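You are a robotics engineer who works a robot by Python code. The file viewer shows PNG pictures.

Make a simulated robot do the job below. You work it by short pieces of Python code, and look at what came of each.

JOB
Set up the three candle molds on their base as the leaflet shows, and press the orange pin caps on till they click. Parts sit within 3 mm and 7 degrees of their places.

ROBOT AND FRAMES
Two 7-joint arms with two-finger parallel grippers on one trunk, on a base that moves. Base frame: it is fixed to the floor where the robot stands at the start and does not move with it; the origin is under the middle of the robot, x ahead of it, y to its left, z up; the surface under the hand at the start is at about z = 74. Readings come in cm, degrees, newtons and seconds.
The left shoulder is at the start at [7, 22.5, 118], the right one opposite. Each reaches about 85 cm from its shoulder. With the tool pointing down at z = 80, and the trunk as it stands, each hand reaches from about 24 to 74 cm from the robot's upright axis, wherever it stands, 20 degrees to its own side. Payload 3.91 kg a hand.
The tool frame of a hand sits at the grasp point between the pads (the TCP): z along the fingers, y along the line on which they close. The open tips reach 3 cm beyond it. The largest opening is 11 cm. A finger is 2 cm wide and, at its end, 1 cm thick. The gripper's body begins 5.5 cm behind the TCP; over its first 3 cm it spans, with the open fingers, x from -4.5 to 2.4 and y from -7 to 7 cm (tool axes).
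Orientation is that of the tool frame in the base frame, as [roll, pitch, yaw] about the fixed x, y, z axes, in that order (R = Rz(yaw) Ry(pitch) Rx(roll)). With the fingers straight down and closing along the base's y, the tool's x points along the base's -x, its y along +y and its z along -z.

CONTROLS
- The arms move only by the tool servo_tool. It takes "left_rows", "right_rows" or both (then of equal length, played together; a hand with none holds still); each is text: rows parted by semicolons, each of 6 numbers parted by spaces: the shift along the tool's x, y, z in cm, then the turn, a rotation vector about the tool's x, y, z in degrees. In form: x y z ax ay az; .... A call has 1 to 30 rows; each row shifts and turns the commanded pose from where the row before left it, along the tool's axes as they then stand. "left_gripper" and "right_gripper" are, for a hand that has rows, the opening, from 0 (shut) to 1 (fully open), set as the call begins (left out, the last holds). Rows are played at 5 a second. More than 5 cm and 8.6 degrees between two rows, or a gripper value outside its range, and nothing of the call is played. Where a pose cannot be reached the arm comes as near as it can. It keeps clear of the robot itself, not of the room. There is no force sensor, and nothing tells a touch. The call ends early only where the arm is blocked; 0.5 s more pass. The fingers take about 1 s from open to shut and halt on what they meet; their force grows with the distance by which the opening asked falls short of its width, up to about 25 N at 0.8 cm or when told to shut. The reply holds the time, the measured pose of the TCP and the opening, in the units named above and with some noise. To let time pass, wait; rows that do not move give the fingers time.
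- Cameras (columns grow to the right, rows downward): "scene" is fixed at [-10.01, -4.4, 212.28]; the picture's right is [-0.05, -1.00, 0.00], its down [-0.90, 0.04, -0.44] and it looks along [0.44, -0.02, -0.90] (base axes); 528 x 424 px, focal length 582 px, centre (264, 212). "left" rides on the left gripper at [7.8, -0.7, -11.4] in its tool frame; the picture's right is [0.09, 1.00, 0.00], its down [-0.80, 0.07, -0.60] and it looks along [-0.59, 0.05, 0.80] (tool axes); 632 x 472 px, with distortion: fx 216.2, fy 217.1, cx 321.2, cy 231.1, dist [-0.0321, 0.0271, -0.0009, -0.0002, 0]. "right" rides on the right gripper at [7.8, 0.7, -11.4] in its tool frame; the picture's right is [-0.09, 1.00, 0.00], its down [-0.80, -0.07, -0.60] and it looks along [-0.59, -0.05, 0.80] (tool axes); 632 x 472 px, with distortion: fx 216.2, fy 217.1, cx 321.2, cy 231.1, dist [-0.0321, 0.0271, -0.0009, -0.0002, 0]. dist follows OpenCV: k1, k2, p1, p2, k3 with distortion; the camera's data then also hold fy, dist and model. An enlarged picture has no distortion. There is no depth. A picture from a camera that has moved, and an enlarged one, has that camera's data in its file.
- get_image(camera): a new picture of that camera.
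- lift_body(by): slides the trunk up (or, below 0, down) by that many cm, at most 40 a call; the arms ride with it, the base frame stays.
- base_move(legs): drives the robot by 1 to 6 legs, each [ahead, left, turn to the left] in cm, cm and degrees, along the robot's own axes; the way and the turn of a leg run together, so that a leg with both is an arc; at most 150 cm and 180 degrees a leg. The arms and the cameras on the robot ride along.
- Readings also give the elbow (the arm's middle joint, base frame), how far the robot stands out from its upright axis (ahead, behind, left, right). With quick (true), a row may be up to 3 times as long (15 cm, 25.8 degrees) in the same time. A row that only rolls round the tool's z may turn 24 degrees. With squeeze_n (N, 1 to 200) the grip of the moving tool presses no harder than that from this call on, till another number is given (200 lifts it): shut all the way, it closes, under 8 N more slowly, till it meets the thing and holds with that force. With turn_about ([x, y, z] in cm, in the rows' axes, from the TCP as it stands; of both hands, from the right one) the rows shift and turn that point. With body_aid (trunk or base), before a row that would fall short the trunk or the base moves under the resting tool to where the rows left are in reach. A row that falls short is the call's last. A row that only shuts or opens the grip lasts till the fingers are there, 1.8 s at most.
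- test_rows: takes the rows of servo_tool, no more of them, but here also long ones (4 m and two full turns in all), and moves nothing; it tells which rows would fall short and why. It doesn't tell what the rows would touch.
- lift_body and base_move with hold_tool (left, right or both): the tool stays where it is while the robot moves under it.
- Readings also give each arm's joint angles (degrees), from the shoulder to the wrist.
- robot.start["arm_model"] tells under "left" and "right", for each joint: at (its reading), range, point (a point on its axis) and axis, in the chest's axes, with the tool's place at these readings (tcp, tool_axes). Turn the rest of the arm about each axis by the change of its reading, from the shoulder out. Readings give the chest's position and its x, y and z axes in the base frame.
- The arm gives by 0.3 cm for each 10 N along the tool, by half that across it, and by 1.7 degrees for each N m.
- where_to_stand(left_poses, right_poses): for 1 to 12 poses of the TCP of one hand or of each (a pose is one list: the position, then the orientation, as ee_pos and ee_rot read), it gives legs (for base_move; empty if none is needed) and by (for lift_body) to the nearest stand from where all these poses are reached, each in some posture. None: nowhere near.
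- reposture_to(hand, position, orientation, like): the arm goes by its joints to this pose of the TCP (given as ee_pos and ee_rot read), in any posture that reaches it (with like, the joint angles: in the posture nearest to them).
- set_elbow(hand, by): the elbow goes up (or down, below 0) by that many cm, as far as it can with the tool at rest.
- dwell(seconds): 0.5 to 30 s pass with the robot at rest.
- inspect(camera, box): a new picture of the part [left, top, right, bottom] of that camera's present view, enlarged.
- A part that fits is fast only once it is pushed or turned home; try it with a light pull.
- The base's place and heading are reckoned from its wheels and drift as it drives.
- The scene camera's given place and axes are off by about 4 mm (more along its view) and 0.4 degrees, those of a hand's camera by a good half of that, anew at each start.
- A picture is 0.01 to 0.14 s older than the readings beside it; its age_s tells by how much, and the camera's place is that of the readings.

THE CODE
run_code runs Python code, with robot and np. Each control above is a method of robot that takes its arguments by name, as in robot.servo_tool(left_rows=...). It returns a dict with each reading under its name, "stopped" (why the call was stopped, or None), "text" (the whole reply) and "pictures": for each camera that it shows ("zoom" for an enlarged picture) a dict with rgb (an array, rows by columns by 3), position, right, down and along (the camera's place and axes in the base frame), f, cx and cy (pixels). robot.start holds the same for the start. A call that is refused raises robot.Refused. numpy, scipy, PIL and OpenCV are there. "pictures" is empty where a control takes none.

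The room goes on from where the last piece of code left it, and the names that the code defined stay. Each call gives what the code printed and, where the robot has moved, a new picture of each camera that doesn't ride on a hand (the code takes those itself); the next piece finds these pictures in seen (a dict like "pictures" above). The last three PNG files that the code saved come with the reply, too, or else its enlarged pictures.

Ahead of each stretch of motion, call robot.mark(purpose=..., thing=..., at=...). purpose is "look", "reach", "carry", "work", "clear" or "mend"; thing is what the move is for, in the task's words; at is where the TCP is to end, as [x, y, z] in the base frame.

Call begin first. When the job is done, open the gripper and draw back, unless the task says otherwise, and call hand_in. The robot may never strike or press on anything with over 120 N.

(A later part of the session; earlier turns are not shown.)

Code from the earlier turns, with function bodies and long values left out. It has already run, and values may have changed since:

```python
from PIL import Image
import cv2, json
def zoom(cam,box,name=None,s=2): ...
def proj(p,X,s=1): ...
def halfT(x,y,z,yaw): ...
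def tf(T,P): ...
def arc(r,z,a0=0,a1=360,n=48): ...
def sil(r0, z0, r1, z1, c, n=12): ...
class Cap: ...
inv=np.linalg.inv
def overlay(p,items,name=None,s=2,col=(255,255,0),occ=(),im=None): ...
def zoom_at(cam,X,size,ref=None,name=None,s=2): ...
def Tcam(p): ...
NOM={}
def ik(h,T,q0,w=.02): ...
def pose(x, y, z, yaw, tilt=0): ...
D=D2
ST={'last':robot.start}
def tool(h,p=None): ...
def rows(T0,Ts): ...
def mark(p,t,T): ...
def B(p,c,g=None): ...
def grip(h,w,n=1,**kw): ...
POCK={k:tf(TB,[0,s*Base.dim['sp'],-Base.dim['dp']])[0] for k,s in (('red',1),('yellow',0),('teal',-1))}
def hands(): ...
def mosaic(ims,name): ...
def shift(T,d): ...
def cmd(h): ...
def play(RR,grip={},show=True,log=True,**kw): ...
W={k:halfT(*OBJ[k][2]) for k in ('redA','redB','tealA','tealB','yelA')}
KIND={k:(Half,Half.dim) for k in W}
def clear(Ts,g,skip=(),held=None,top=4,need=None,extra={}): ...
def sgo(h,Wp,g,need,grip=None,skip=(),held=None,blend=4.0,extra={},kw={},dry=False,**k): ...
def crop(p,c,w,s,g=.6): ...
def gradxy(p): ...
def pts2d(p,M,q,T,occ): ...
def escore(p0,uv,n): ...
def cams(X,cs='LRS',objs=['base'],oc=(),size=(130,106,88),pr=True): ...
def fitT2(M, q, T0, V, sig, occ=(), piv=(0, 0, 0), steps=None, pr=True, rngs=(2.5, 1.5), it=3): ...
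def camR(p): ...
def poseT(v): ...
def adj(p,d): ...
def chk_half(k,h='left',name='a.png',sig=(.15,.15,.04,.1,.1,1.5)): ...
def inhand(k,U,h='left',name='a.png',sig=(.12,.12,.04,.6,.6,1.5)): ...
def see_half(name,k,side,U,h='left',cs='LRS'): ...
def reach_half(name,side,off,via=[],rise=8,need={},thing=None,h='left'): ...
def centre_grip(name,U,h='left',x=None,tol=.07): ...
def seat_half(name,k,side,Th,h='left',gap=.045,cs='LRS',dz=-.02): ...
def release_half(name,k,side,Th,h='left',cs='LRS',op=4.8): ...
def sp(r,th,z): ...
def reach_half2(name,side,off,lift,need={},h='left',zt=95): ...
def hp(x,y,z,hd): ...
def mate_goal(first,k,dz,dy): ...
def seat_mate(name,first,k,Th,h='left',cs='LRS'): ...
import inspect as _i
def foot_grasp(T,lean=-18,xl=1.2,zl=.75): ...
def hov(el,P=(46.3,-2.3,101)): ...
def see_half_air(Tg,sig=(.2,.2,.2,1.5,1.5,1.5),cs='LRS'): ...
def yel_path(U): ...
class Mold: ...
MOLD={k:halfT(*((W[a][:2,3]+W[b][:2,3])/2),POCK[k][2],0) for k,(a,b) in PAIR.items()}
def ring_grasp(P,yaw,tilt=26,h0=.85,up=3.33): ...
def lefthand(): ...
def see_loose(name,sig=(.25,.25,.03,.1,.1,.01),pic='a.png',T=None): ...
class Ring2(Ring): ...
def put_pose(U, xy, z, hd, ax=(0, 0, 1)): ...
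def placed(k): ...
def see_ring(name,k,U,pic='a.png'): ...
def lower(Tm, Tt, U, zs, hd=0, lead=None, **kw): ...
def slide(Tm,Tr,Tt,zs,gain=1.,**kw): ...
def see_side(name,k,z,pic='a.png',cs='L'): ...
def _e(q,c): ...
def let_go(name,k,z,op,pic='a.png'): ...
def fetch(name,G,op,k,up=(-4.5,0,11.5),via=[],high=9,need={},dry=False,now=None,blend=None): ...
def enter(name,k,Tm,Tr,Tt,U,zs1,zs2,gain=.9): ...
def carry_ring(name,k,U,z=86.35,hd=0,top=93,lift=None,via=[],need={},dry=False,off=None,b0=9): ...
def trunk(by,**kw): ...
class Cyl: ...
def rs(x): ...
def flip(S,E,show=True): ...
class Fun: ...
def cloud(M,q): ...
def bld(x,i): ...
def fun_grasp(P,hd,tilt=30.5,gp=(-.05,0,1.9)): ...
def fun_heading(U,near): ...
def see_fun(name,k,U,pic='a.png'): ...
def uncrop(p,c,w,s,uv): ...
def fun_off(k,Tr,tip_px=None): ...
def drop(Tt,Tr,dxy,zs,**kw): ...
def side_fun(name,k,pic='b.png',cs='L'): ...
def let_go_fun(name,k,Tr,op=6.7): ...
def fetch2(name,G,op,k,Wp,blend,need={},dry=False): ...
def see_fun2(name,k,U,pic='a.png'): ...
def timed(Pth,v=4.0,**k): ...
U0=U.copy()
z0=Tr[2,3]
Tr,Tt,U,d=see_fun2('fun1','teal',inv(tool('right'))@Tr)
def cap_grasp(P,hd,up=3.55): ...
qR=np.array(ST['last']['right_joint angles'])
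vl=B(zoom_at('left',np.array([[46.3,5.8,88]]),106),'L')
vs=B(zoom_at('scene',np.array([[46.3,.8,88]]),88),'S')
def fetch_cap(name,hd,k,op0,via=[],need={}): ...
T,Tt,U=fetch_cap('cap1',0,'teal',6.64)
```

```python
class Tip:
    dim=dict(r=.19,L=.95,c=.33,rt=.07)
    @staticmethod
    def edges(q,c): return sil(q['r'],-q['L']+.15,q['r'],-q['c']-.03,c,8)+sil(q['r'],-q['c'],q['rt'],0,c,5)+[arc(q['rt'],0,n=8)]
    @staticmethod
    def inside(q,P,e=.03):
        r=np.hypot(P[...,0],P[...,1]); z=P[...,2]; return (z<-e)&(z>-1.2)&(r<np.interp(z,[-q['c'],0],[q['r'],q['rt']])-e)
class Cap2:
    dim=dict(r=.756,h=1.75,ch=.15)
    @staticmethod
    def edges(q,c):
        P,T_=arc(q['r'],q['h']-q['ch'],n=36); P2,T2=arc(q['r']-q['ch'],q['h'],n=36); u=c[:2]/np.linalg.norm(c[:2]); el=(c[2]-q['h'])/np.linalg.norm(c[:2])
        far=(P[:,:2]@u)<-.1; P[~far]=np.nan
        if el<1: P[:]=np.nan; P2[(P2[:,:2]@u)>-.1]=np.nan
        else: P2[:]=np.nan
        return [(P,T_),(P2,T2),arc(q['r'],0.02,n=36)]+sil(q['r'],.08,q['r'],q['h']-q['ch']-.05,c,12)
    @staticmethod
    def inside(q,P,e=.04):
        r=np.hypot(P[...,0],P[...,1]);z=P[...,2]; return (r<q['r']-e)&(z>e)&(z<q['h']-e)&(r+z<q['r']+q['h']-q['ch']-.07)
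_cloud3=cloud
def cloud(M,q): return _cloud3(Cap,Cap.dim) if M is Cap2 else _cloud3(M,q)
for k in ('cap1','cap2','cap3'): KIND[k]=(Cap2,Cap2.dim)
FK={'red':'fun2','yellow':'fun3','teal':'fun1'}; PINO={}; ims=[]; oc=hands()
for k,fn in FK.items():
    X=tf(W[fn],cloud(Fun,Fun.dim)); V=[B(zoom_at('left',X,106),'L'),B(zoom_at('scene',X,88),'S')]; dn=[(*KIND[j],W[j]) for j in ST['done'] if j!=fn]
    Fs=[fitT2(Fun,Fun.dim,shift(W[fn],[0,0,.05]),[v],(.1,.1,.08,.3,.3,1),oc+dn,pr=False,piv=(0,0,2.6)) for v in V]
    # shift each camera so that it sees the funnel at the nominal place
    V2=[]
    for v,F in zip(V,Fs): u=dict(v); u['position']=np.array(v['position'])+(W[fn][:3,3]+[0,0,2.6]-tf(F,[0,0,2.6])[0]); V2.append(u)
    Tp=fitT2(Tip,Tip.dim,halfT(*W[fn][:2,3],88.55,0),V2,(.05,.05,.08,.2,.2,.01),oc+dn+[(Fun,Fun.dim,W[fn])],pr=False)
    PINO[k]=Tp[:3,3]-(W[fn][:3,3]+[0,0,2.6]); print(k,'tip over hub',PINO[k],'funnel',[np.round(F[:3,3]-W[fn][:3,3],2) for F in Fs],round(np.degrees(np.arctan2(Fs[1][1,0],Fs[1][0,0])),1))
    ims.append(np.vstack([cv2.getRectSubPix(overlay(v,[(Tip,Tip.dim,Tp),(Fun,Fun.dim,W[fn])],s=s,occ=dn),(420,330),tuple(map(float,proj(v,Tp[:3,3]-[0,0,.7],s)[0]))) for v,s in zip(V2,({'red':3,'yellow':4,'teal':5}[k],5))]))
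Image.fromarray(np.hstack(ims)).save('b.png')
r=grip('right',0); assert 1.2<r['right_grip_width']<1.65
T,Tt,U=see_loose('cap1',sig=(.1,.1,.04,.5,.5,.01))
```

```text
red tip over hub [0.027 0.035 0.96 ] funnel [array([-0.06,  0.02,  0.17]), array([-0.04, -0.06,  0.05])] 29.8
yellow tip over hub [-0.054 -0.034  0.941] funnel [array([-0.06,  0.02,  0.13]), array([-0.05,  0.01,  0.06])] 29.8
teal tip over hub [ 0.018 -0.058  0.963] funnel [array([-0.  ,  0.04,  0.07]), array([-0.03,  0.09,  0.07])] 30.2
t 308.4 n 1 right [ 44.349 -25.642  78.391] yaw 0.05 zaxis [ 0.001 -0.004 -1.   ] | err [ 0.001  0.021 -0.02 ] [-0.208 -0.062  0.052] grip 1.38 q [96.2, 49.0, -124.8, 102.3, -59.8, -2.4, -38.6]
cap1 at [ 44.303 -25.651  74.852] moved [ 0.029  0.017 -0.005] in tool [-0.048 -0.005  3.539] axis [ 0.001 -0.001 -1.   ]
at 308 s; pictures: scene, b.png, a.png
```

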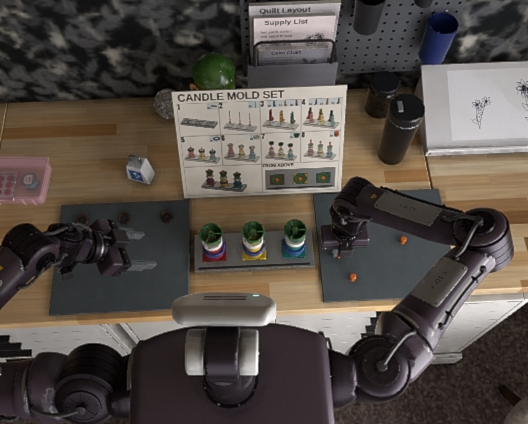

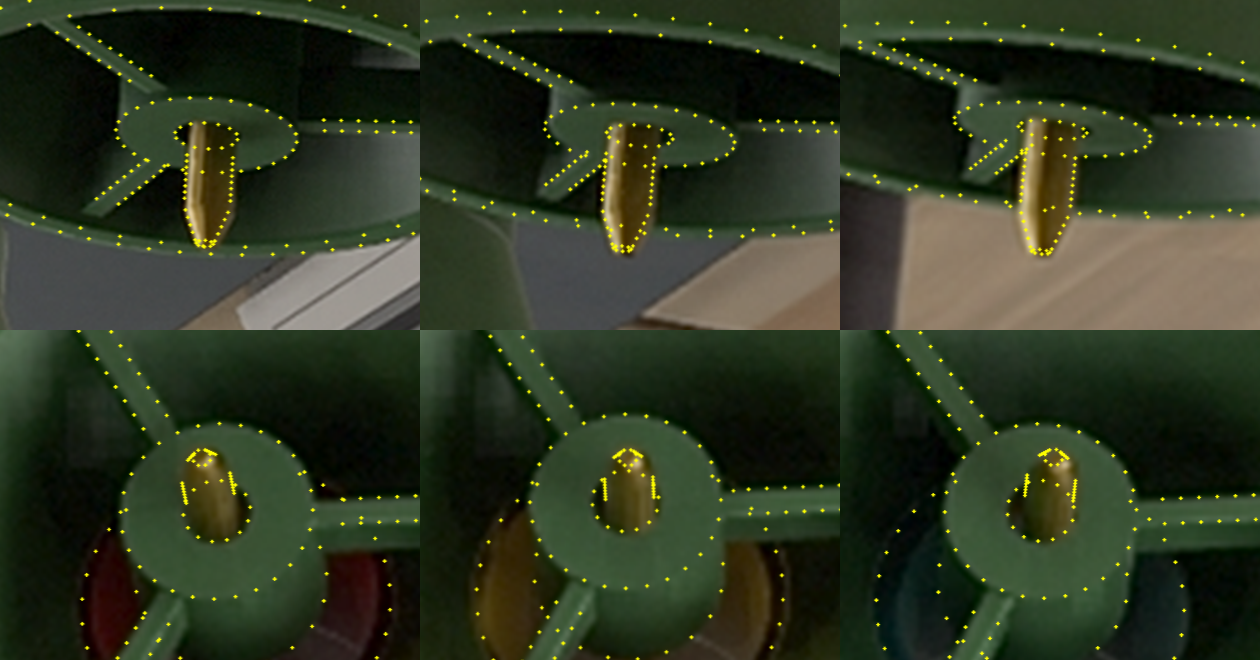

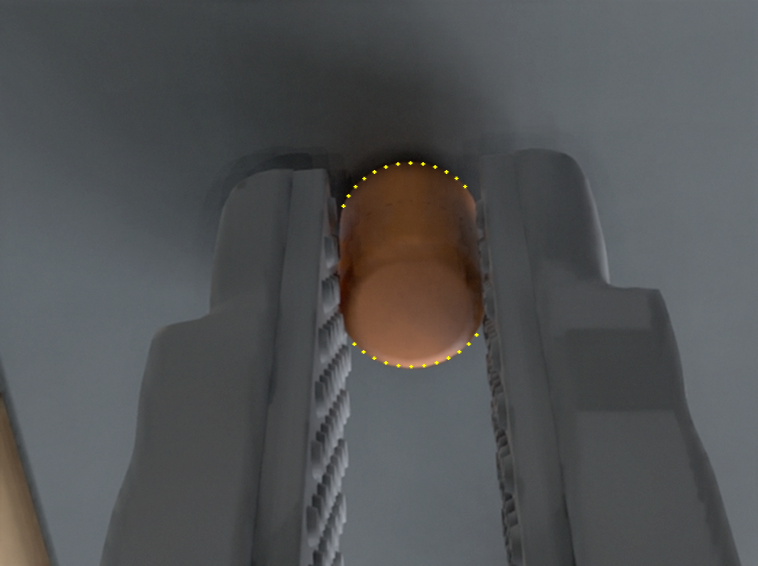

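```python
for fn in FK.values(): W[fn][2,3]=85.06
for k in FK: W['pin_'+k][2,3]+=.12
def see_cap(name,k,U,pic='a.png',sig=(.04,.03,.04,.5,.5,.01),pin=True):
    M,q=KIND[name]; fn=FK[k]; oc=hands(); Tg=tool('right')@U; dn=[(*KIND[j],W[j]) for j in ST['done'] if j!=fn and j!=name]
    X=np.vstack([tf(Tg,cloud(M,q)),tf(W[fn],cloud(Fun,Fun.dim))])
    v=B(zoom_at('right',X,106),'R'); Tt=Tcam(v)@inv(NOM['right']@poseT(D['R'])); vl=B(zoom_at('left',X,106),'L')
    Tc=fitT2(M,q,Tt@U,[v],sig,oc,piv=(0,0,1.1),pr=False); U2=inv(Tt)@Tc
    F=fitT2(Fun,Fun.dim,W[fn],[v],(.15,.15,.03,.2,.2,1),oc+[(M,q,Tc)],piv=(0,0,2.6),pr=False); hub=tf(F,[0,0,2.6])[0]
    dR=hub+PINO[k]*[1,1,0]-Tc[:3,3]
    FL=fitT2(Fun,Fun.dim,W[fn],[vl],(.12,.12,.1,.2,.2,1),oc+dn+[(M,q,Tc)],piv=(0,0,2.6),pr=False); hubL=tf(FL,[0,0,2.6])[0]
    ocl=[oc[0],(oc[1][0],oc[1][1],shift(oc[1][2],hubL-hub))]
    TcL=fitT2(M,q,shift(Tc,hubL-hub),[vl],(.06,.06,.1,.2,.2,.01),ocl+dn,pr=False); dL=hubL+PINO[k]*[1,1,0]-TcL[:3,3]; its=[(M,q,TcL),(Fun,Fun.dim,FL)]
    los=Tc[:3,3]-vl['position']; los/=np.linalg.norm(los); e1=np.cross(los,[0,0,1]); e1/=np.linalg.norm(e1); e2=np.cross(e1,los)
    l2=Tc[:3,3]-v['position']; l2/=np.linalg.norm(l2); f1=np.cross(l2,[0,0,1]); f1/=np.linalg.norm(f1); f2=np.cross(f1,l2)
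    A_=np.array([e1/.025,e2/.04,f1/.015,f2/.025,[0,0,1/.1]]); b_=np.array([e1@dL/.025,e2@dL/.04,f1@dR/.015,f2@dR/.025,dR[2]/.1]); d=np.linalg.lstsq(A_,b_,rcond=None)[0]
    print('seat - cap: R',dR,'L',dL,'joint',d,'res',np.round(A_@d-b_,1),'| in tool',U2[:3,3],U2[:3,2],'world axis',Tc[:3,2],'hub',hub-W[fn][:3,3]-[0,0,2.6],hubL-W[fn][:3,3]-[0,0,2.6])
    if pic:
        s={'red':3,'yellow':3.8,'teal':4.6}[k]; c=(hubL+TcL[:3,3])/2+[0,0,.3]; pl=cv2.getRectSubPix(overlay(vl,[],s=s),(480,520),tuple(map(float,proj(vl,c,s)[0])))
        mosaic([cv2.getRectSubPix(overlay(v,[(M,q,Tc),(Fun,Fun.dim,F)],s=1.2,occ=oc+[(M,q,Tc)]),(520,520),tuple(map(float,proj(v,hub,1.2)[0]))),cv2.getRectSubPix(overlay(vl,its,s=s,occ=ocl),(480,520),tuple(map(float,proj(vl,c,s)[0]))),pl],pic)
    ST['v']=v; ST['vl']=vl; return Tc,Tt,U2,d
carry_ring('cap1','red',U,z=89.15,hd=12,top=93.2,lift=[0,-.8,19],b0=5,off=np.array([-.06,.06]),need={'*':1.5,'pin_red':.4,'fun2':1.2})
Tc,Tt,U,d=see_cap('cap1','red',U)
```

```text
clear [('pin_red', (0.9, 122, 'held')), ('fun2', (1.49, 122, 'held')), ('fun1', (1.8, 0, 4)), ('white1', (2.15, 0, 4))] of 139
t 312.2 n 17 right [46.285  5.954 92.638] yaw 12.19 zaxis [-0.001  0.003 -1.   ] | err [ 0.02   0.089 -0.045] [0.1   0.136 0.194] grip 1.38 q [110.4, -1.2, -114.0, 84.6, -67.2, 22.4, -16.0]
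Traceback (most recent call last):
  File "code69", line 86, in fitT2
    return fitT(M,q,mk(x),V,sig=sig,rngs=rngs,occ=occ,piv=piv,pr=pr)
  File "code25", line 45, in fitT
    x,r,sd=irls(lambda x:np.concatenate([((proj(p,tf(mk(x),m[0]))-m[1])*m[2]).sum(1)*m[3] for p,m in L]),lambda x:x/np.array(sig),x,max(.6,rng/4))
           ~~~~^^^^^^^^^^^^^^^^^^^^^^^^^^^^^^^^^^^^^^^^^^^^^^^^^^^^^^^^^^^^^^^^^^^^^^^^^^^^^^^^^^^^^^^^^^^^^^^^^^^^^^^^^^^^^^^^^^^^^^^^^^^^^^^^^^^
  File "code25", line 5, in irls
    r=fd(x); J=np.array([(fd(x+e)-r)/1e-4 for e in I]).T; w=1/(1+(r/c)**2)/(.5**2)/8
  File "code25", line 45, in <lambda>
    x,r,sd=irls(lambda x:np.concatenate([((proj(p,tf(mk(x),m[0]))-m[1])*m[2]).sum(1)*m[3] for p,m in L]),lambda x:x/np.array(sig),x,max(.6,rng/4))
                         ~~~~~~~~~~~~~~^^^^^^^^^^^^^^^^^^^^^^^^^^^^^^^^^^^^^^^^^^^^^^^^^^^^^^^^^^^^^^^^^
ValueError: need at least one array to concatenate
at 312 s; pictures: scene, 1946_zoom.png, 1948_zoom.png
```

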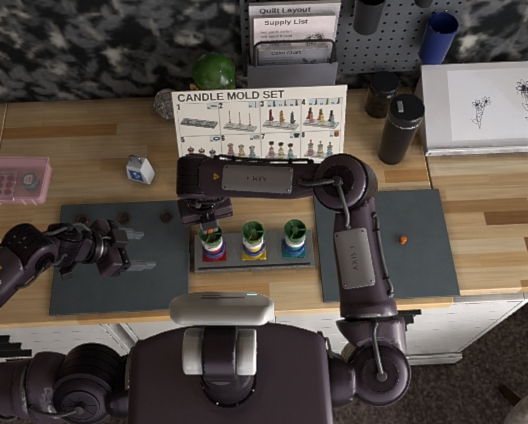

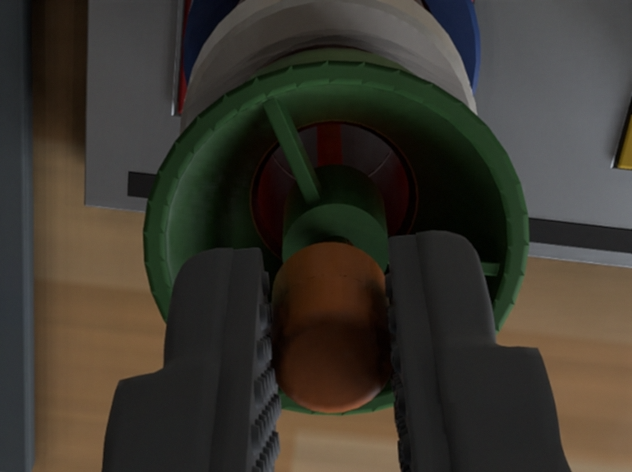

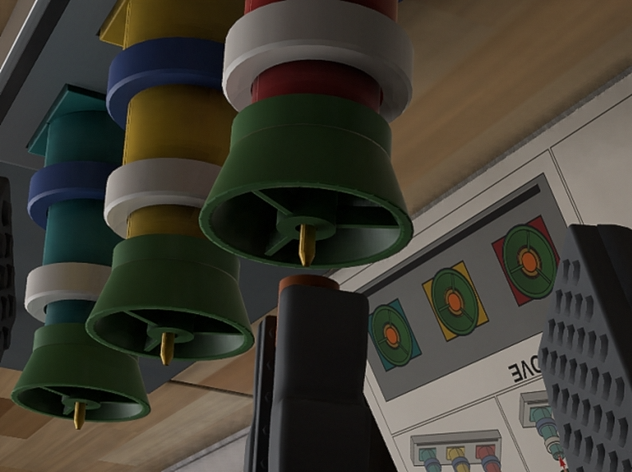

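```python
class CapLow:
    @staticmethod
    def edges(q,c):
        P,T_=arc(q['r'],0.0,n=60); u=c[:2]/np.linalg.norm(c[:2]); P[(P[:,:2]@u)<.05]=np.nan
        return [(P,T_)]+sil(q['r'],.04,q['r'],.26,c,6)
    inside=Cap2.inside
src=_i.getsource(see_cap).replace("TcL=fitT2(M,q,shift(Tc,hubL-hub),[vl],(.06,.06,.1,.2,.2,.01),ocl+dn,pr=False)","TcL=fitT2(CapLow,q,shift(Tc,hubL-hub),[vl],(.06,.06,.08,.2,.2,.01),(),pr=False)").replace("its=[(M,q,TcL),(Fun,Fun.dim,FL)]","its=[(CapLow,q,TcL),(Fun,Fun.dim,FL)]").replace("overlay(vl,its,s=s,occ=ocl)","overlay(vl,its,s=s)")
exec(src)
Tc,Tt,U,d=see_cap('cap1','red',U)
```

```text
seat - cap: R [-0.105 -0.075 -1.473] L [-0.115 -0.081 -1.519] joint [-0.12  -0.077 -1.507] res [ 0.1  0.2  0.  -0.1 -0.3] | in tool [-0.028  0.002  3.52 ] [-0.004 -0.001 -1.   ] world axis [-0.003 -0.003  1.   ] hub [-0.162  0.044 -0.015] [-0.067  0.123  0.009]
at 312 s; pictures: a.png
```

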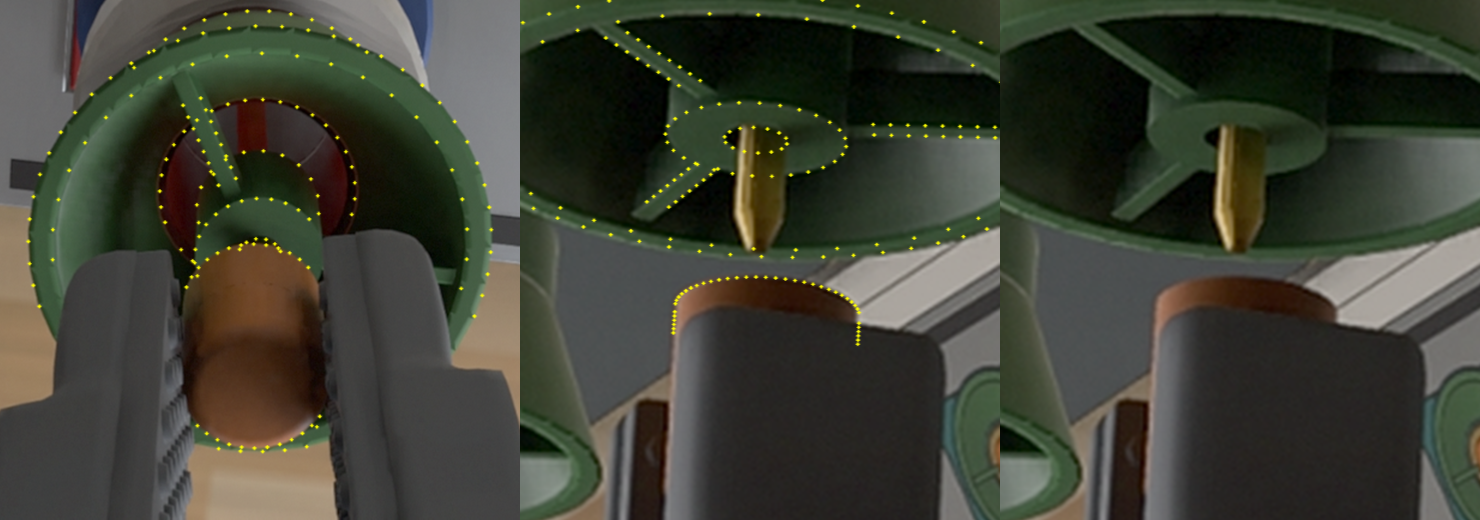

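```python
def capmove(Tt,dxy,dzs,**kw): return play({'right':rows(Tt,[shift(Tt,[dxy[0],dxy[1],z]) for z in dzs])},log=False,**kw)
mark('carry','orange pin cap',shift(Tt,d))
capmove(Tt,d[:2]*.9,[d[2]+h for h in (1.3,1.05,.8,.62)])
Tc,Tt,U,d=see_cap('cap1','red',U)
```

```text
t 313.3 n 4 right [46.294  5.785 91.916] yaw 12.09 zaxis [-0.002  0.001 -1.   ] | err [ 0.135 -0.01   0.12 ] [-0.014  0.184  0.097] grip 1.38 q [109.5, -1.2, -114.4, 84.8, -66.7, 21.5, -15.8]
seat - cap: R [-0.039  0.032 -0.738] L [-0.02   0.03  -0.694] joint [-0.021  0.034 -0.701] res [-0.1 -0.2 -0.   0.   0.4] | in tool [-0.017 -0.001  3.502] [-0.005  0.    -1.   ] world axis [-0.003 -0.003  1.   ] hub [-0.079 -0.021  0.017] [-0.054  0.091 -0.004]
at 313 s; pictures: scene, a.png
```

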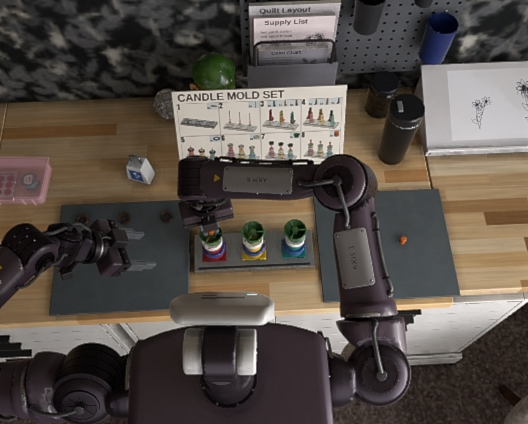

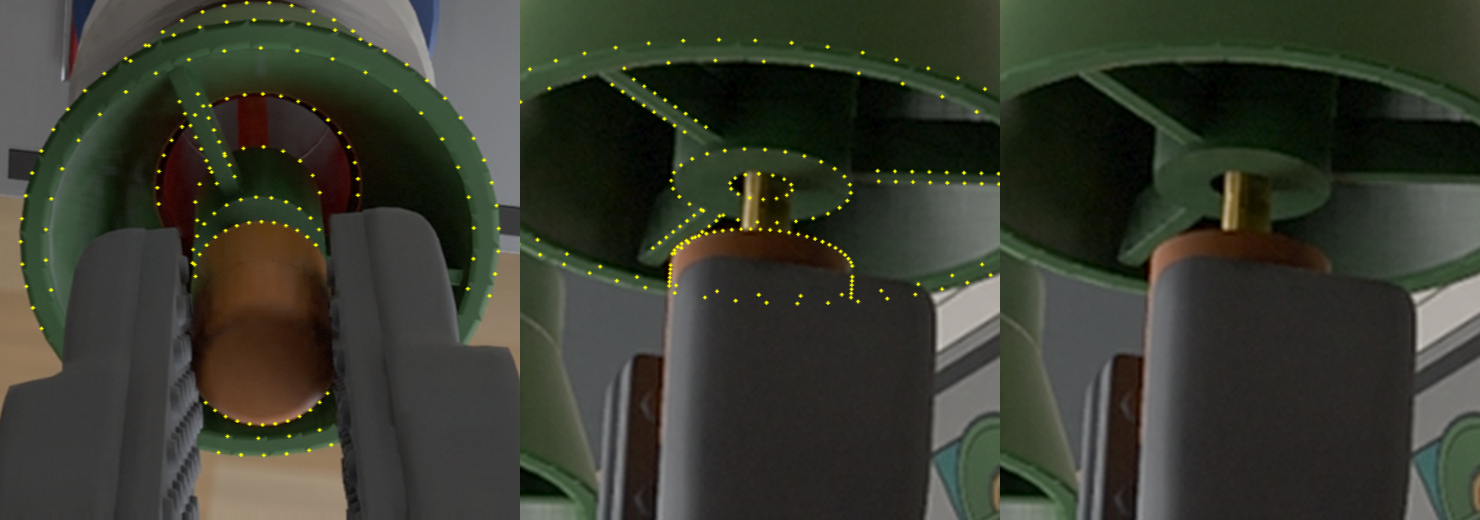

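```python
mark('work','orange pin cap',shift(Tt,d)); U0=U.copy()
ZH=cmd('right')[2,3]+d[2]   # commanded height at which the cap would just reach the hub
capmove(Tt,d[:2]*.7,[d[2]+h for h in (.48,.25,0,-.25,-.5)])
Tc,Tt,U,d=see_cap('cap1','red',U,sig=(.05,.03,.15,.8,.8,.01))
```

```text
t 314.4 n 5 right [46.244  5.917 91.305] yaw 12.06 zaxis [ 0.001  0.004 -1.   ] | err [0.096 0.098 0.71 ] [ 0.174 -0.021  0.06 ] grip 1.38 q [108.7, -1.6, -114.8, 84.3, -66.3, 20.9, -15.8]
seat - cap: R [-0.001 -0.032 -0.14 ] L [ 0.01  -0.043 -0.111] joint [ 0.009 -0.032 -0.115] res [-0.1 -0.2 -0.1  0.1  0.2] | in tool [-0.01   0.01   3.487] [-0.007 -0.003 -1.   ] world axis [-0.009 -0.003  1.   ] hub [-0.07   0.051  0.019] [-0.214  0.173  0.064]
at 314 s; pictures: scene, a.png
```

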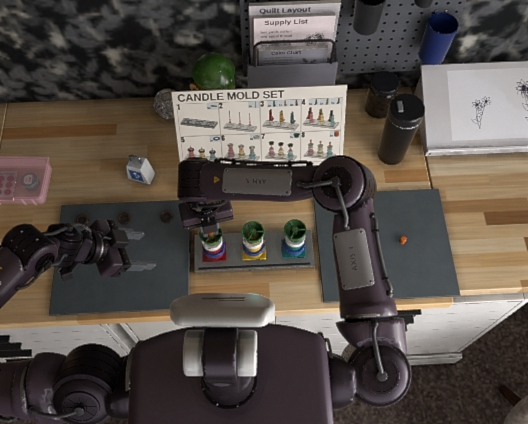

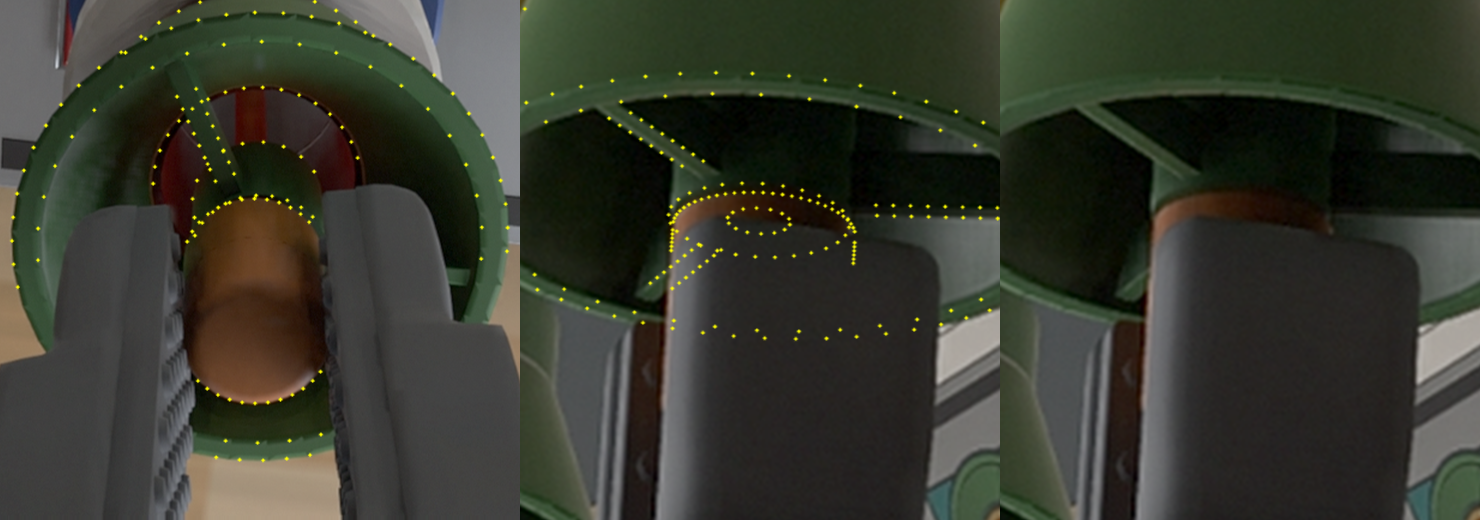

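```python
v_before=ST['vl']
capmove(Tt,[0,0],[-.2,-.4])
Tc,Tt,U,d=see_cap('cap1','red',U,sig=(.05,.03,.15,.8,.8,.01))
```

```text
t 315.0 n 2 right [46.277  5.935 91.32 ] yaw 11.93 zaxis [ 0.002  0.006 -1.   ] | err [0.129 0.117 1.125] [ 0.275 -0.047 -0.07 ] grip 1.38 q [108.5, -1.8, -114.9, 83.8, -66.2, 20.9, -16.0]
seat - cap: R [-0.033 -0.021 -0.112] L [-0.04  -0.028 -0.099] joint [-0.036 -0.023 -0.106] res [-0.2 -0.2 -0.1  0.2  0.1] | in tool [-0.037  0.017  3.512] [-0.001 -0.01  -1.   ] world axis [-0.005  0.003  1.   ] hub [-0.092  0.073  0.036] [-0.169  0.291  0.07 ]
at 315 s; pictures: scene, a.png
```

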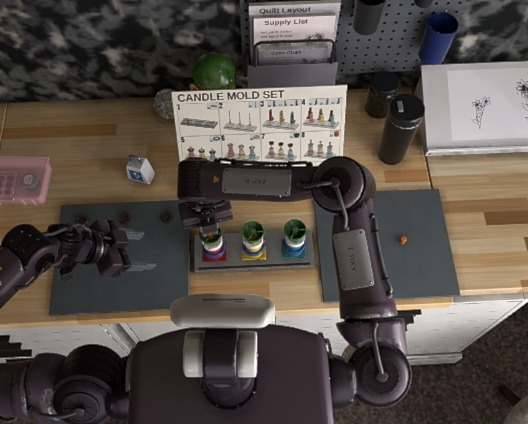

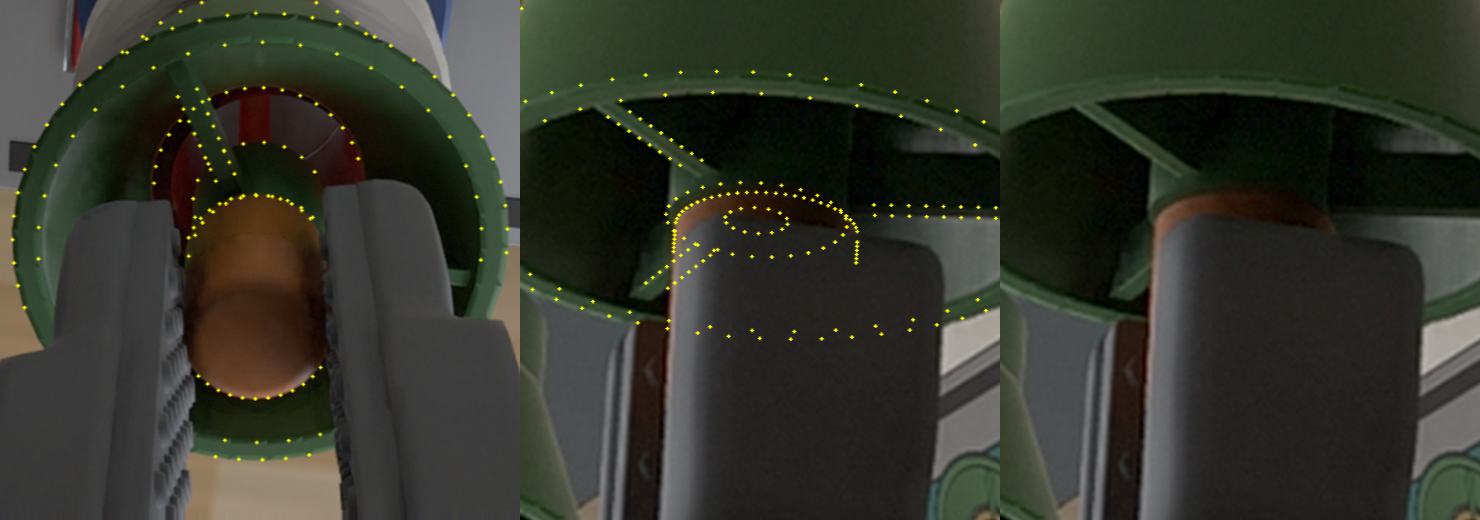

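```python
# commanded pose is about 1.0 below the unloaded place
capmove(Tt,[0,0],[.5,1.0,1.35,1.7,2.0])
Tc,Tt,U,d=see_cap('cap1','red',U,sig=(.05,.03,.1,.8,.8,.01))
```

```text
t 316.5 n 5 right [46.184  5.887 92.284] yaw 12.04 zaxis [-0.002  0.003 -1.   ] | err [0.034 0.06  0.088] [0.111 0.179 0.041] grip 1.38 q [110.6, -1.5, -114.8, 85.0, -66.2, 22.6, -15.3]
seat - cap: R [-0.053  0.028 -1.121] L [-0.07   0.045 -1.127] joint [-0.061  0.027 -1.135] res [-0.   0.  -0.   0.  -0.1] | in tool [-0.043  0.016  3.498] [-0.001 -0.012 -1.   ] world axis [-0.001  0.008  1.   ] hub [-0.225  0.064  0.004] [-0.235  0.22   0.031]
at 316 s; pictures: scene, a.png
```

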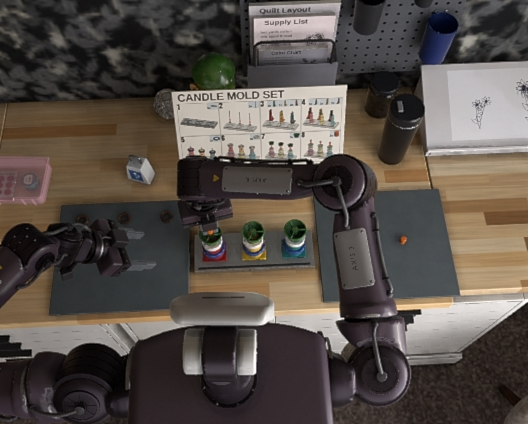

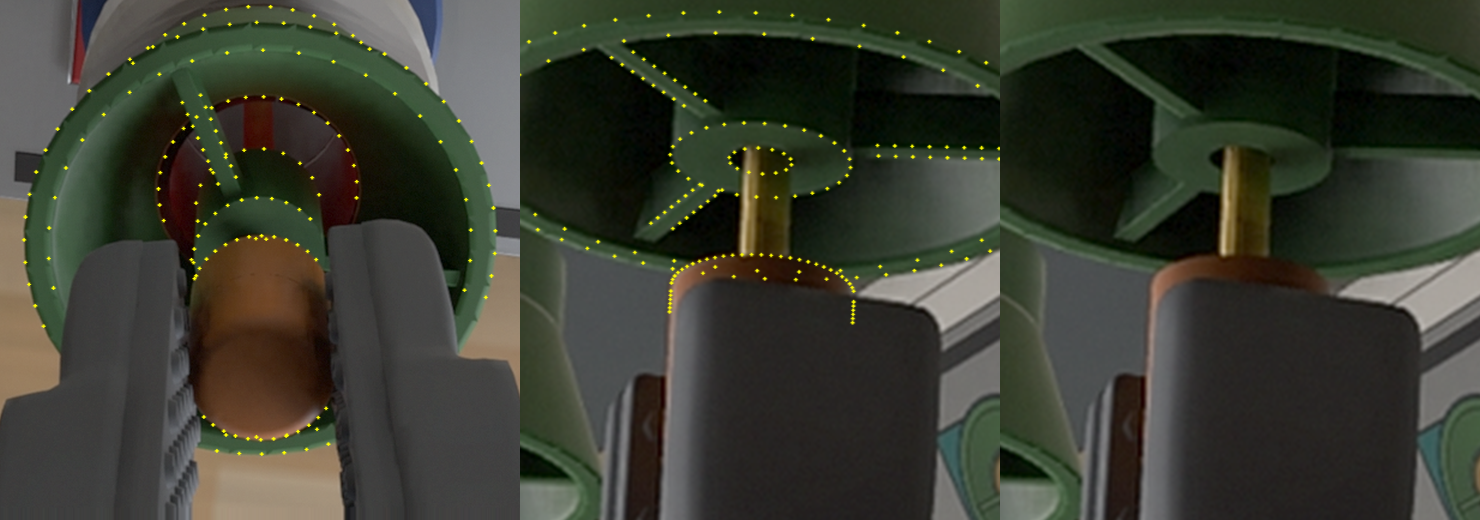

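```python
capmove(Tt,d[:2]*.3,[-.3,-.6,-.85,-1.08])
Tc,Tt,U,d=see_cap('cap1','red',U,sig=(.05,.03,.1,.8,.8,.01))
```

```text
t 317.5 n 4 right [46.105  5.88  91.362] yaw 12.19 zaxis [ 0.     0.005 -1.   ] | err [-0.03   0.047  0.247] [0.232 0.037 0.196] grip 1.38 q [109.5, -1.4, -115.4, 85.3, -65.4, 21.2, -15.0]
seat - cap: R [ 0.037  0.08  -0.176] L [ 0.046  0.077 -0.123] joint [ 0.051  0.081 -0.137] res [-0.2 -0.4 -0.1  0.2  0.4] | in tool [-0.028  0.017  3.476] [-0.003 -0.009 -1.   ] world axis [-0.005  0.003  1.   ] hub [-0.19   0.119  0.05 ] [-0.25   0.21   0.039]
at 318 s; pictures: scene, a.png
```

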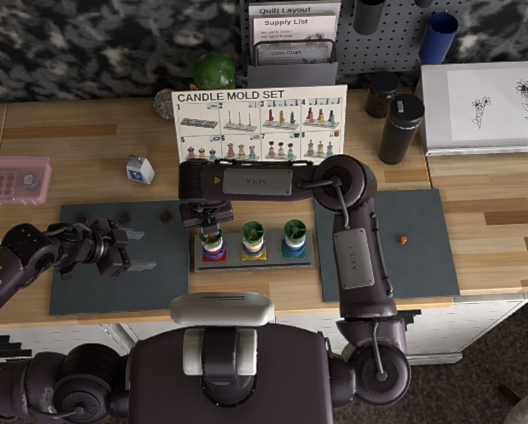

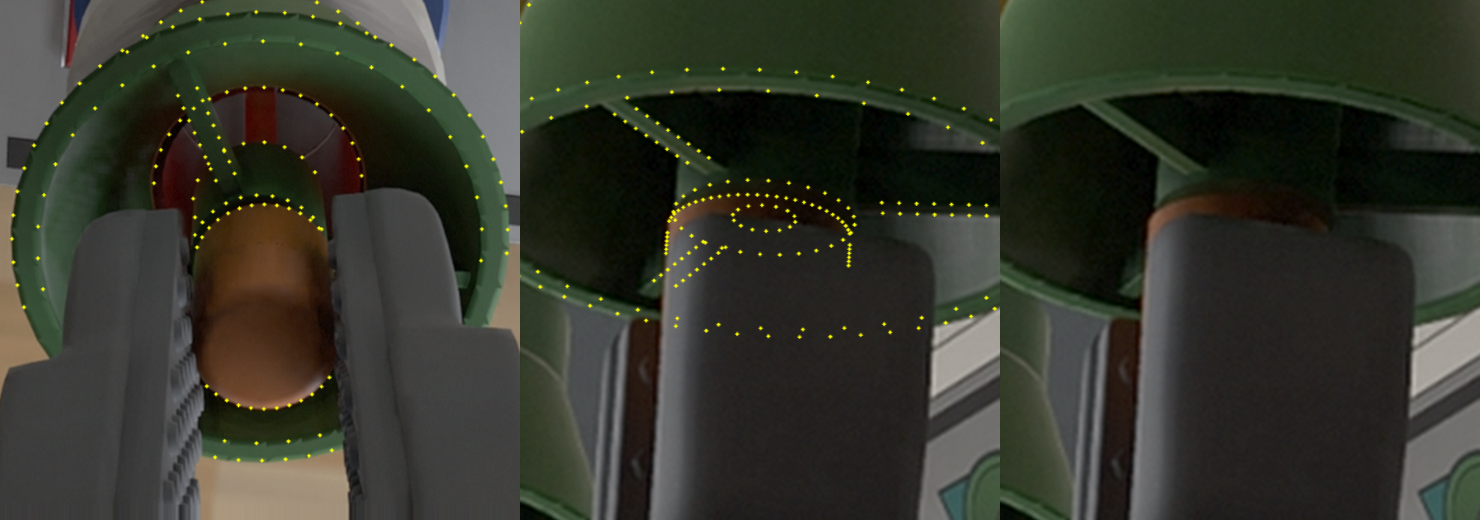

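```python
def cap_done(name,k):
    mark('clear','orange pin cap',tool('right')); grip('right',3.2)
    W[name]=halfT(*MOLD[k][:2,3],87.77,0); ST['done'].append(name)
cap_done('cap1','red')
Tc,Tt,U,d=see_cap('cap1','red',inv(tool('right'))@Tc,pic='b.png',sig=(.1,.1,.1,.8,.8,.01))
T,Tt,U=fetch_cap('cap2',5,'red',3.2,via=[pose(39.5,-17,95.5,8,0)],need={'fun2':.3,'pin_red':.8})
```

```text
t 318.7 n 1 right [45.975  5.881 91.178] yaw 12.02 zaxis [-0.     0.004 -1.   ] | err [-0.161  0.047  0.063] [0.169 0.076 0.027] grip 3.18 q [109.4, -1.5, -115.4, 85.3, -65.4, 21.3, -15.0]
seat - cap: R [ 0.028  0.088 -0.115] L [ 0.018  0.088 -0.115] joint [ 0.022  0.086 -0.12 ] res [-0.1 -0.1 -0.   0.1 -0. ] | in tool [0.004 0.039 3.389] [-0.008 -0.002 -1.   ] world axis [-0.008 -0.004  1.   ] hub [-0.296  0.108  0.014] [-0.239  0.18   0.029]
clear [('cap1', (0.78, 0, 0)), ('cap2', (0.85, 127, 0)), ('fun2', (1.19, 0, 0)), ('pin_red', (1.61, 0, 0))] of 128
t 322.5 n 16 right [ 37.746 -28.499  78.415] yaw 5.10 zaxis [ 0.003  0.002 -1.   ] | err [-0.098 -0.135  0.017] [ 0.097 -0.172  0.108] grip 3.18 q [95.0, 63.0, -123.9, 114.8, -61.8, -9.9, -46.4]
cap2 at [ 37.762 -28.37   74.835] moved [-0.092 -0.005 -0.015] in tool [ 0.016 -0.122  3.58 ] axis [ 0.004 -0.001 -1.   ]
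tool vs goal [-0.016 -0.129  0.03 ]
at 323 s; pictures: scene, b.png, a.png
```

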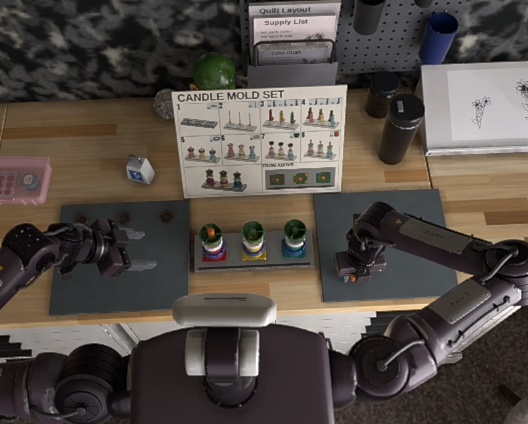

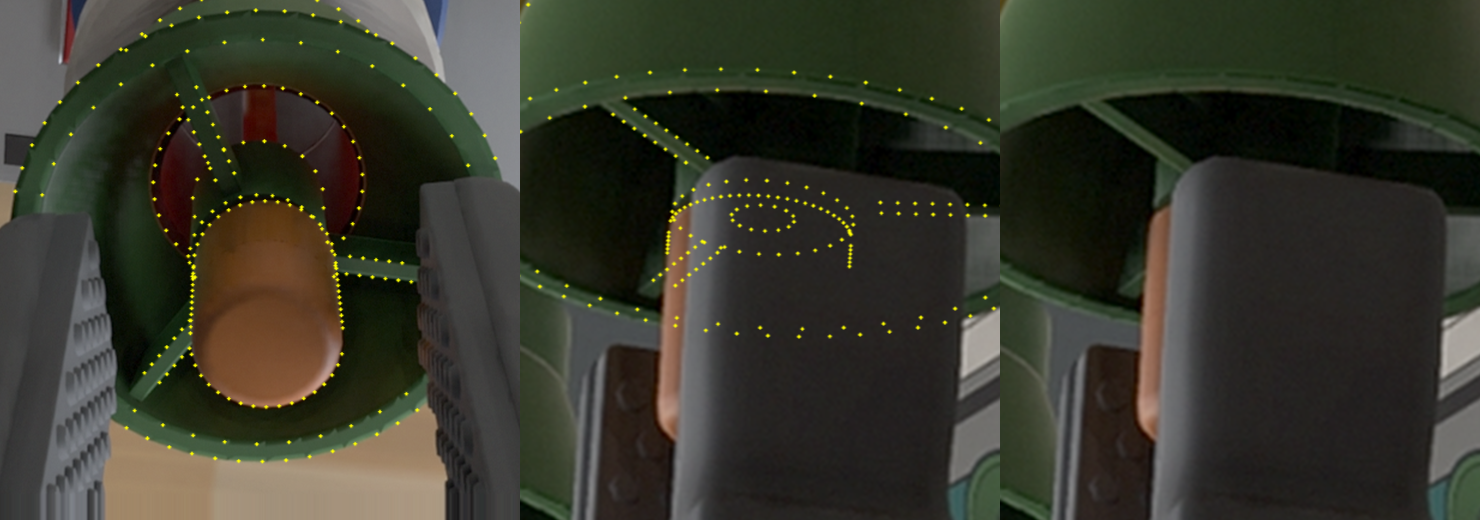

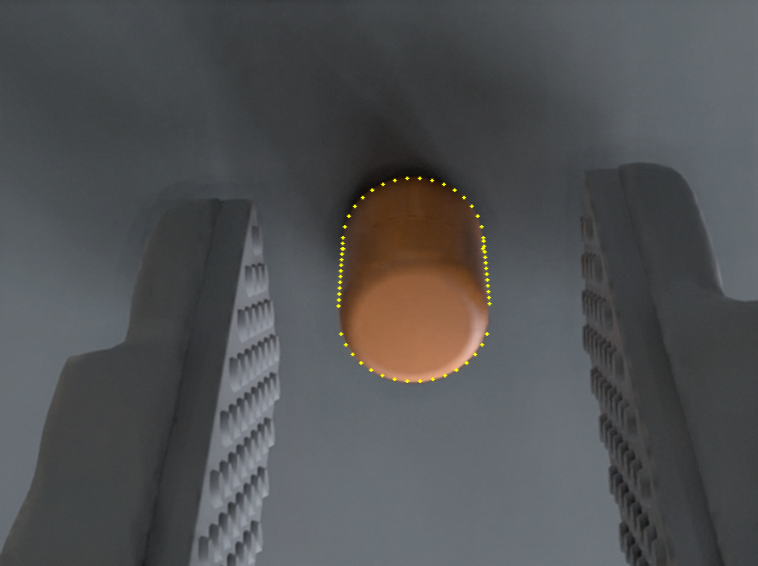

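```python
def audit(k,pic=None):
    oc=hands(); mo=[(Mold,Mold.dim,MOLD[j]) for j in MOLD]; al=[(*KIND[j],W[j]) for j in ST['done']]
    X=np.array([MOLD[k][:3,3]+[a,b,z] for a in (-2.9,2.9) for b in (-2.9,2.9) for z in (.8,14.3)])
    V=cams(X,'LS',oc=oc+mo+al,size=(106,106,88),pr=False); its=[]
    for j in [j for j in ST['done'] if np.linalg.norm(W[j][:2,3]-MOLD[k][:2,3])<1]:
        o=[(*KIND[i],W[i]) for i in ST['done'] if i!=j]; M,q=KIND[j]
        T=fitT2(M,q,W[j],V,(.12,.12,.1,1,1,1.5 if M is Fun else .01),oc+mo+o,piv=(0,0,1),pr=False); its.append((M,q,T))
        print(k,j,'off pocket',np.round(T[:3,3]-POCK[k],2),'tilt',round(np.degrees(np.arccos(min(1,T[2,2]))),1),('yaw %.1f'%np.degrees(np.arctan2(T[1,0],T[0,0]))) if M is Fun else '')
    if pic: mosaic([overlay(v,its,s=1.2,occ=mo+al) for v in V],pic)
    return V
audit('red','b.png')
r=grip('right',0); assert 1.2<r['right_grip_width']<1.65
T,Tt,U=see_loose('cap2',sig=(.1,.1,.04,.5,.5,.01),pic=None)
carry_ring('cap2','yellow',U,z=89.1,hd=12,top=93.2,lift=[0,0,19],b0=6,off=np.array([-.2,.03]),need={'*':1.5,'pin_yellow':.4,'fun3':1.2})
Tc,Tt,U,d=see_cap('cap2','yellow',U)
```

```text
red blue1 off pocket [ 0.02 -0.06  3.47] tilt 1.0 
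red white2 off pocket [-0.04  0.01  7.47] tilt 0.8 
red fun2 off pocket [-0.06 -0.01  9.68] tilt 0.4 yaw 29.5
red cap1 off pocket [-0.03 -0.08 12.39] tilt 0.2 
t 323.7 n 1 right [ 37.729 -28.472  78.47 ] yaw 5.10 zaxis [ 0.003  0.002 -1.   ] | err [-0.115 -0.108  0.072] [ 0.083 -0.136  0.106] grip 1.36 q [95.1, 62.9, -123.9, 114.8, -61.9, -9.8, -46.3]
cap2 at [ 37.797 -28.475  74.847] moved [ 0.035 -0.105  0.011] in tool [0.058 0.014 3.623] axis [-0.001 -0.011 -1.   ]
clear [('pin_yellow', (0.84, 104, 'held')), ('fun3', (1.44, 104, 'held')), ('yelA', (3.27, 104, 'held')), ('yelB', (3.27, 104, 'held'))] of 119
t 327.1 n 15 right [45.872 -4.2   92.836] yaw 11.87 zaxis [ 0.001  0.011 -1.   ] | err [-0.203 -0.001  0.105] [ 0.006 -0.169 -0.116] grip 1.36 q [112.8, 17.0, -116.5, 100.1, -66.4, 18.0, -19.9]
seat - cap: R [ 0.12   0.016 -1.541] L [ 0.112  0.02  -1.532] joint [ 0.117  0.015 -1.539] res [-0.1 -0.1 -0.   0.2  0. ] | in tool [0.065 0.021 3.62 ] [-0.001 -0.012 -1.   ] world axis [-0.004  0.001  1.   ] hub [-0.208  0.083  0.015] [-0.208 -0.032 -0.073]
at 327 s; pictures: scene, b.png, a.png
```

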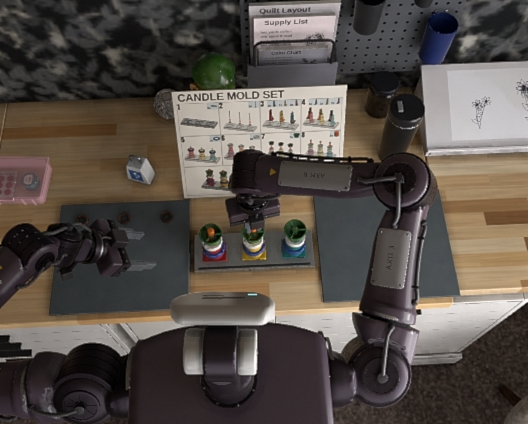

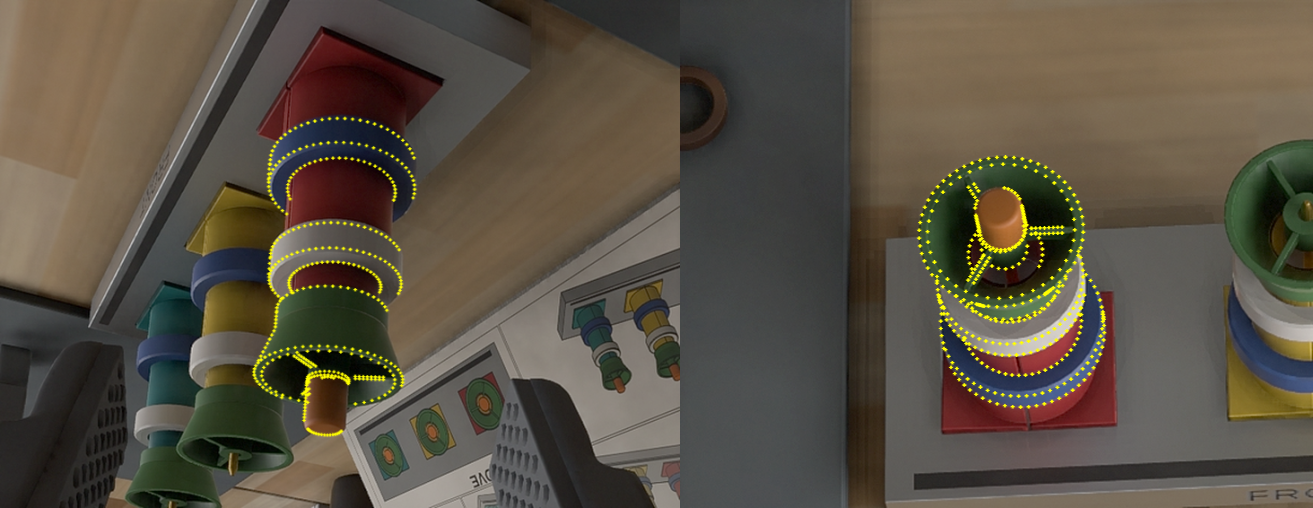

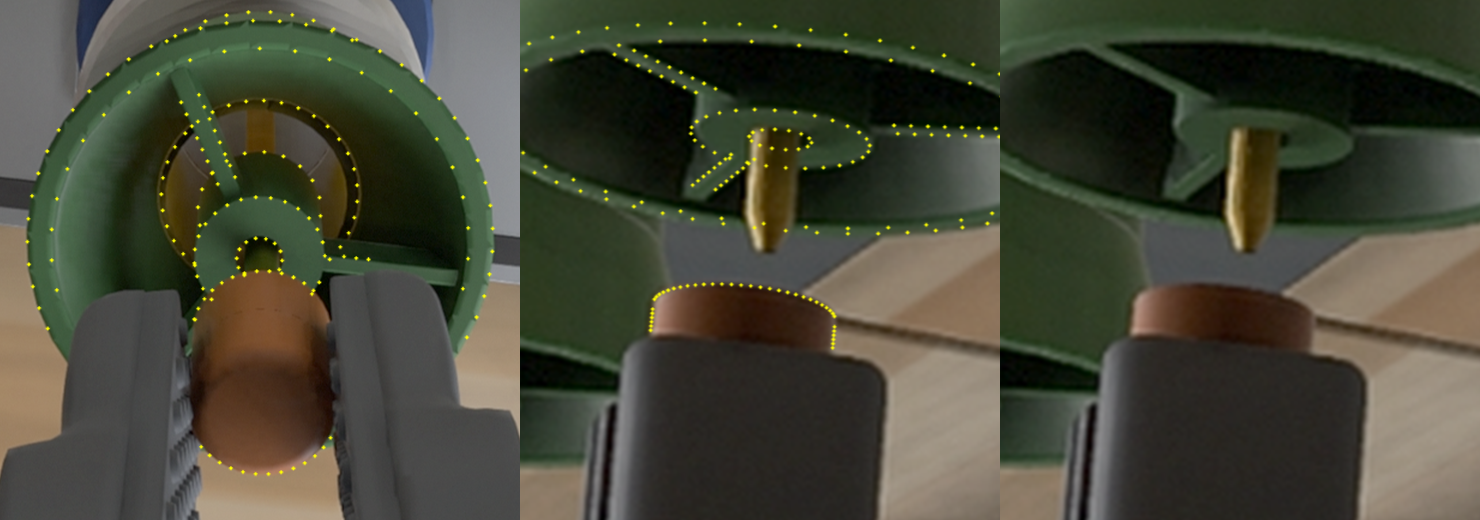

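```python
def cap_on(name,k,Tc,Tt,U,d):
    Uv=U.copy(); Uv[:3,:3]=np.diag([1.,-1,-1]); hd_=np.degrees(np.arctan2(Tt[1,0],Tt[0,0])); tilt=np.degrees(np.arccos(-Tt[2,2]))
    if tilt>.4: Gs=[put_pose(Uv,Tc[:2,3]+d[:2]*.9,Tc[2,3]+d[2]+h,hd_) for h in (1.3,1.05,.8,.62)]
    else: Gs=[shift(Tt,[d[0]*.9,d[1]*.9,d[2]+h]) for h in (1.3,1.05,.8,.62)]
    mark('carry','orange pin cap',shift(Tt,d)); play({'right':rows(Tt,Gs)},log=False)
    return see_cap(name,k,U)
Tc,Tt,U,d=cap_on('cap2','yellow',Tc,Tt,U,d)
```

```text
t 328.2 n 4 right [46.231 -4.118 91.894] yaw 11.91 zaxis [ 0.003  0.003 -1.   ] | err [0.051 0.027 0.082] [ 0.182 -0.34  -0.072] grip 1.36 q [111.8, 16.0, -117.1, 98.9, -66.1, 17.4, -20.2]
seat - cap: R [-0.101  0.01  -0.601] L [-0.132  0.002 -0.602] joint [-0.121  0.006 -0.615] res [-0.5 -0.3 -0.1  0.5 -0.1] | in tool [0.066 0.023 3.62 ] [-0.003 -0.016 -1.   ] world axis [-0.009  0.012  1.   ] hub [-0.06   0.128  0.014] [-0.214 -0.033 -0.08 ]
at 328 s; pictures: scene, a.png
```

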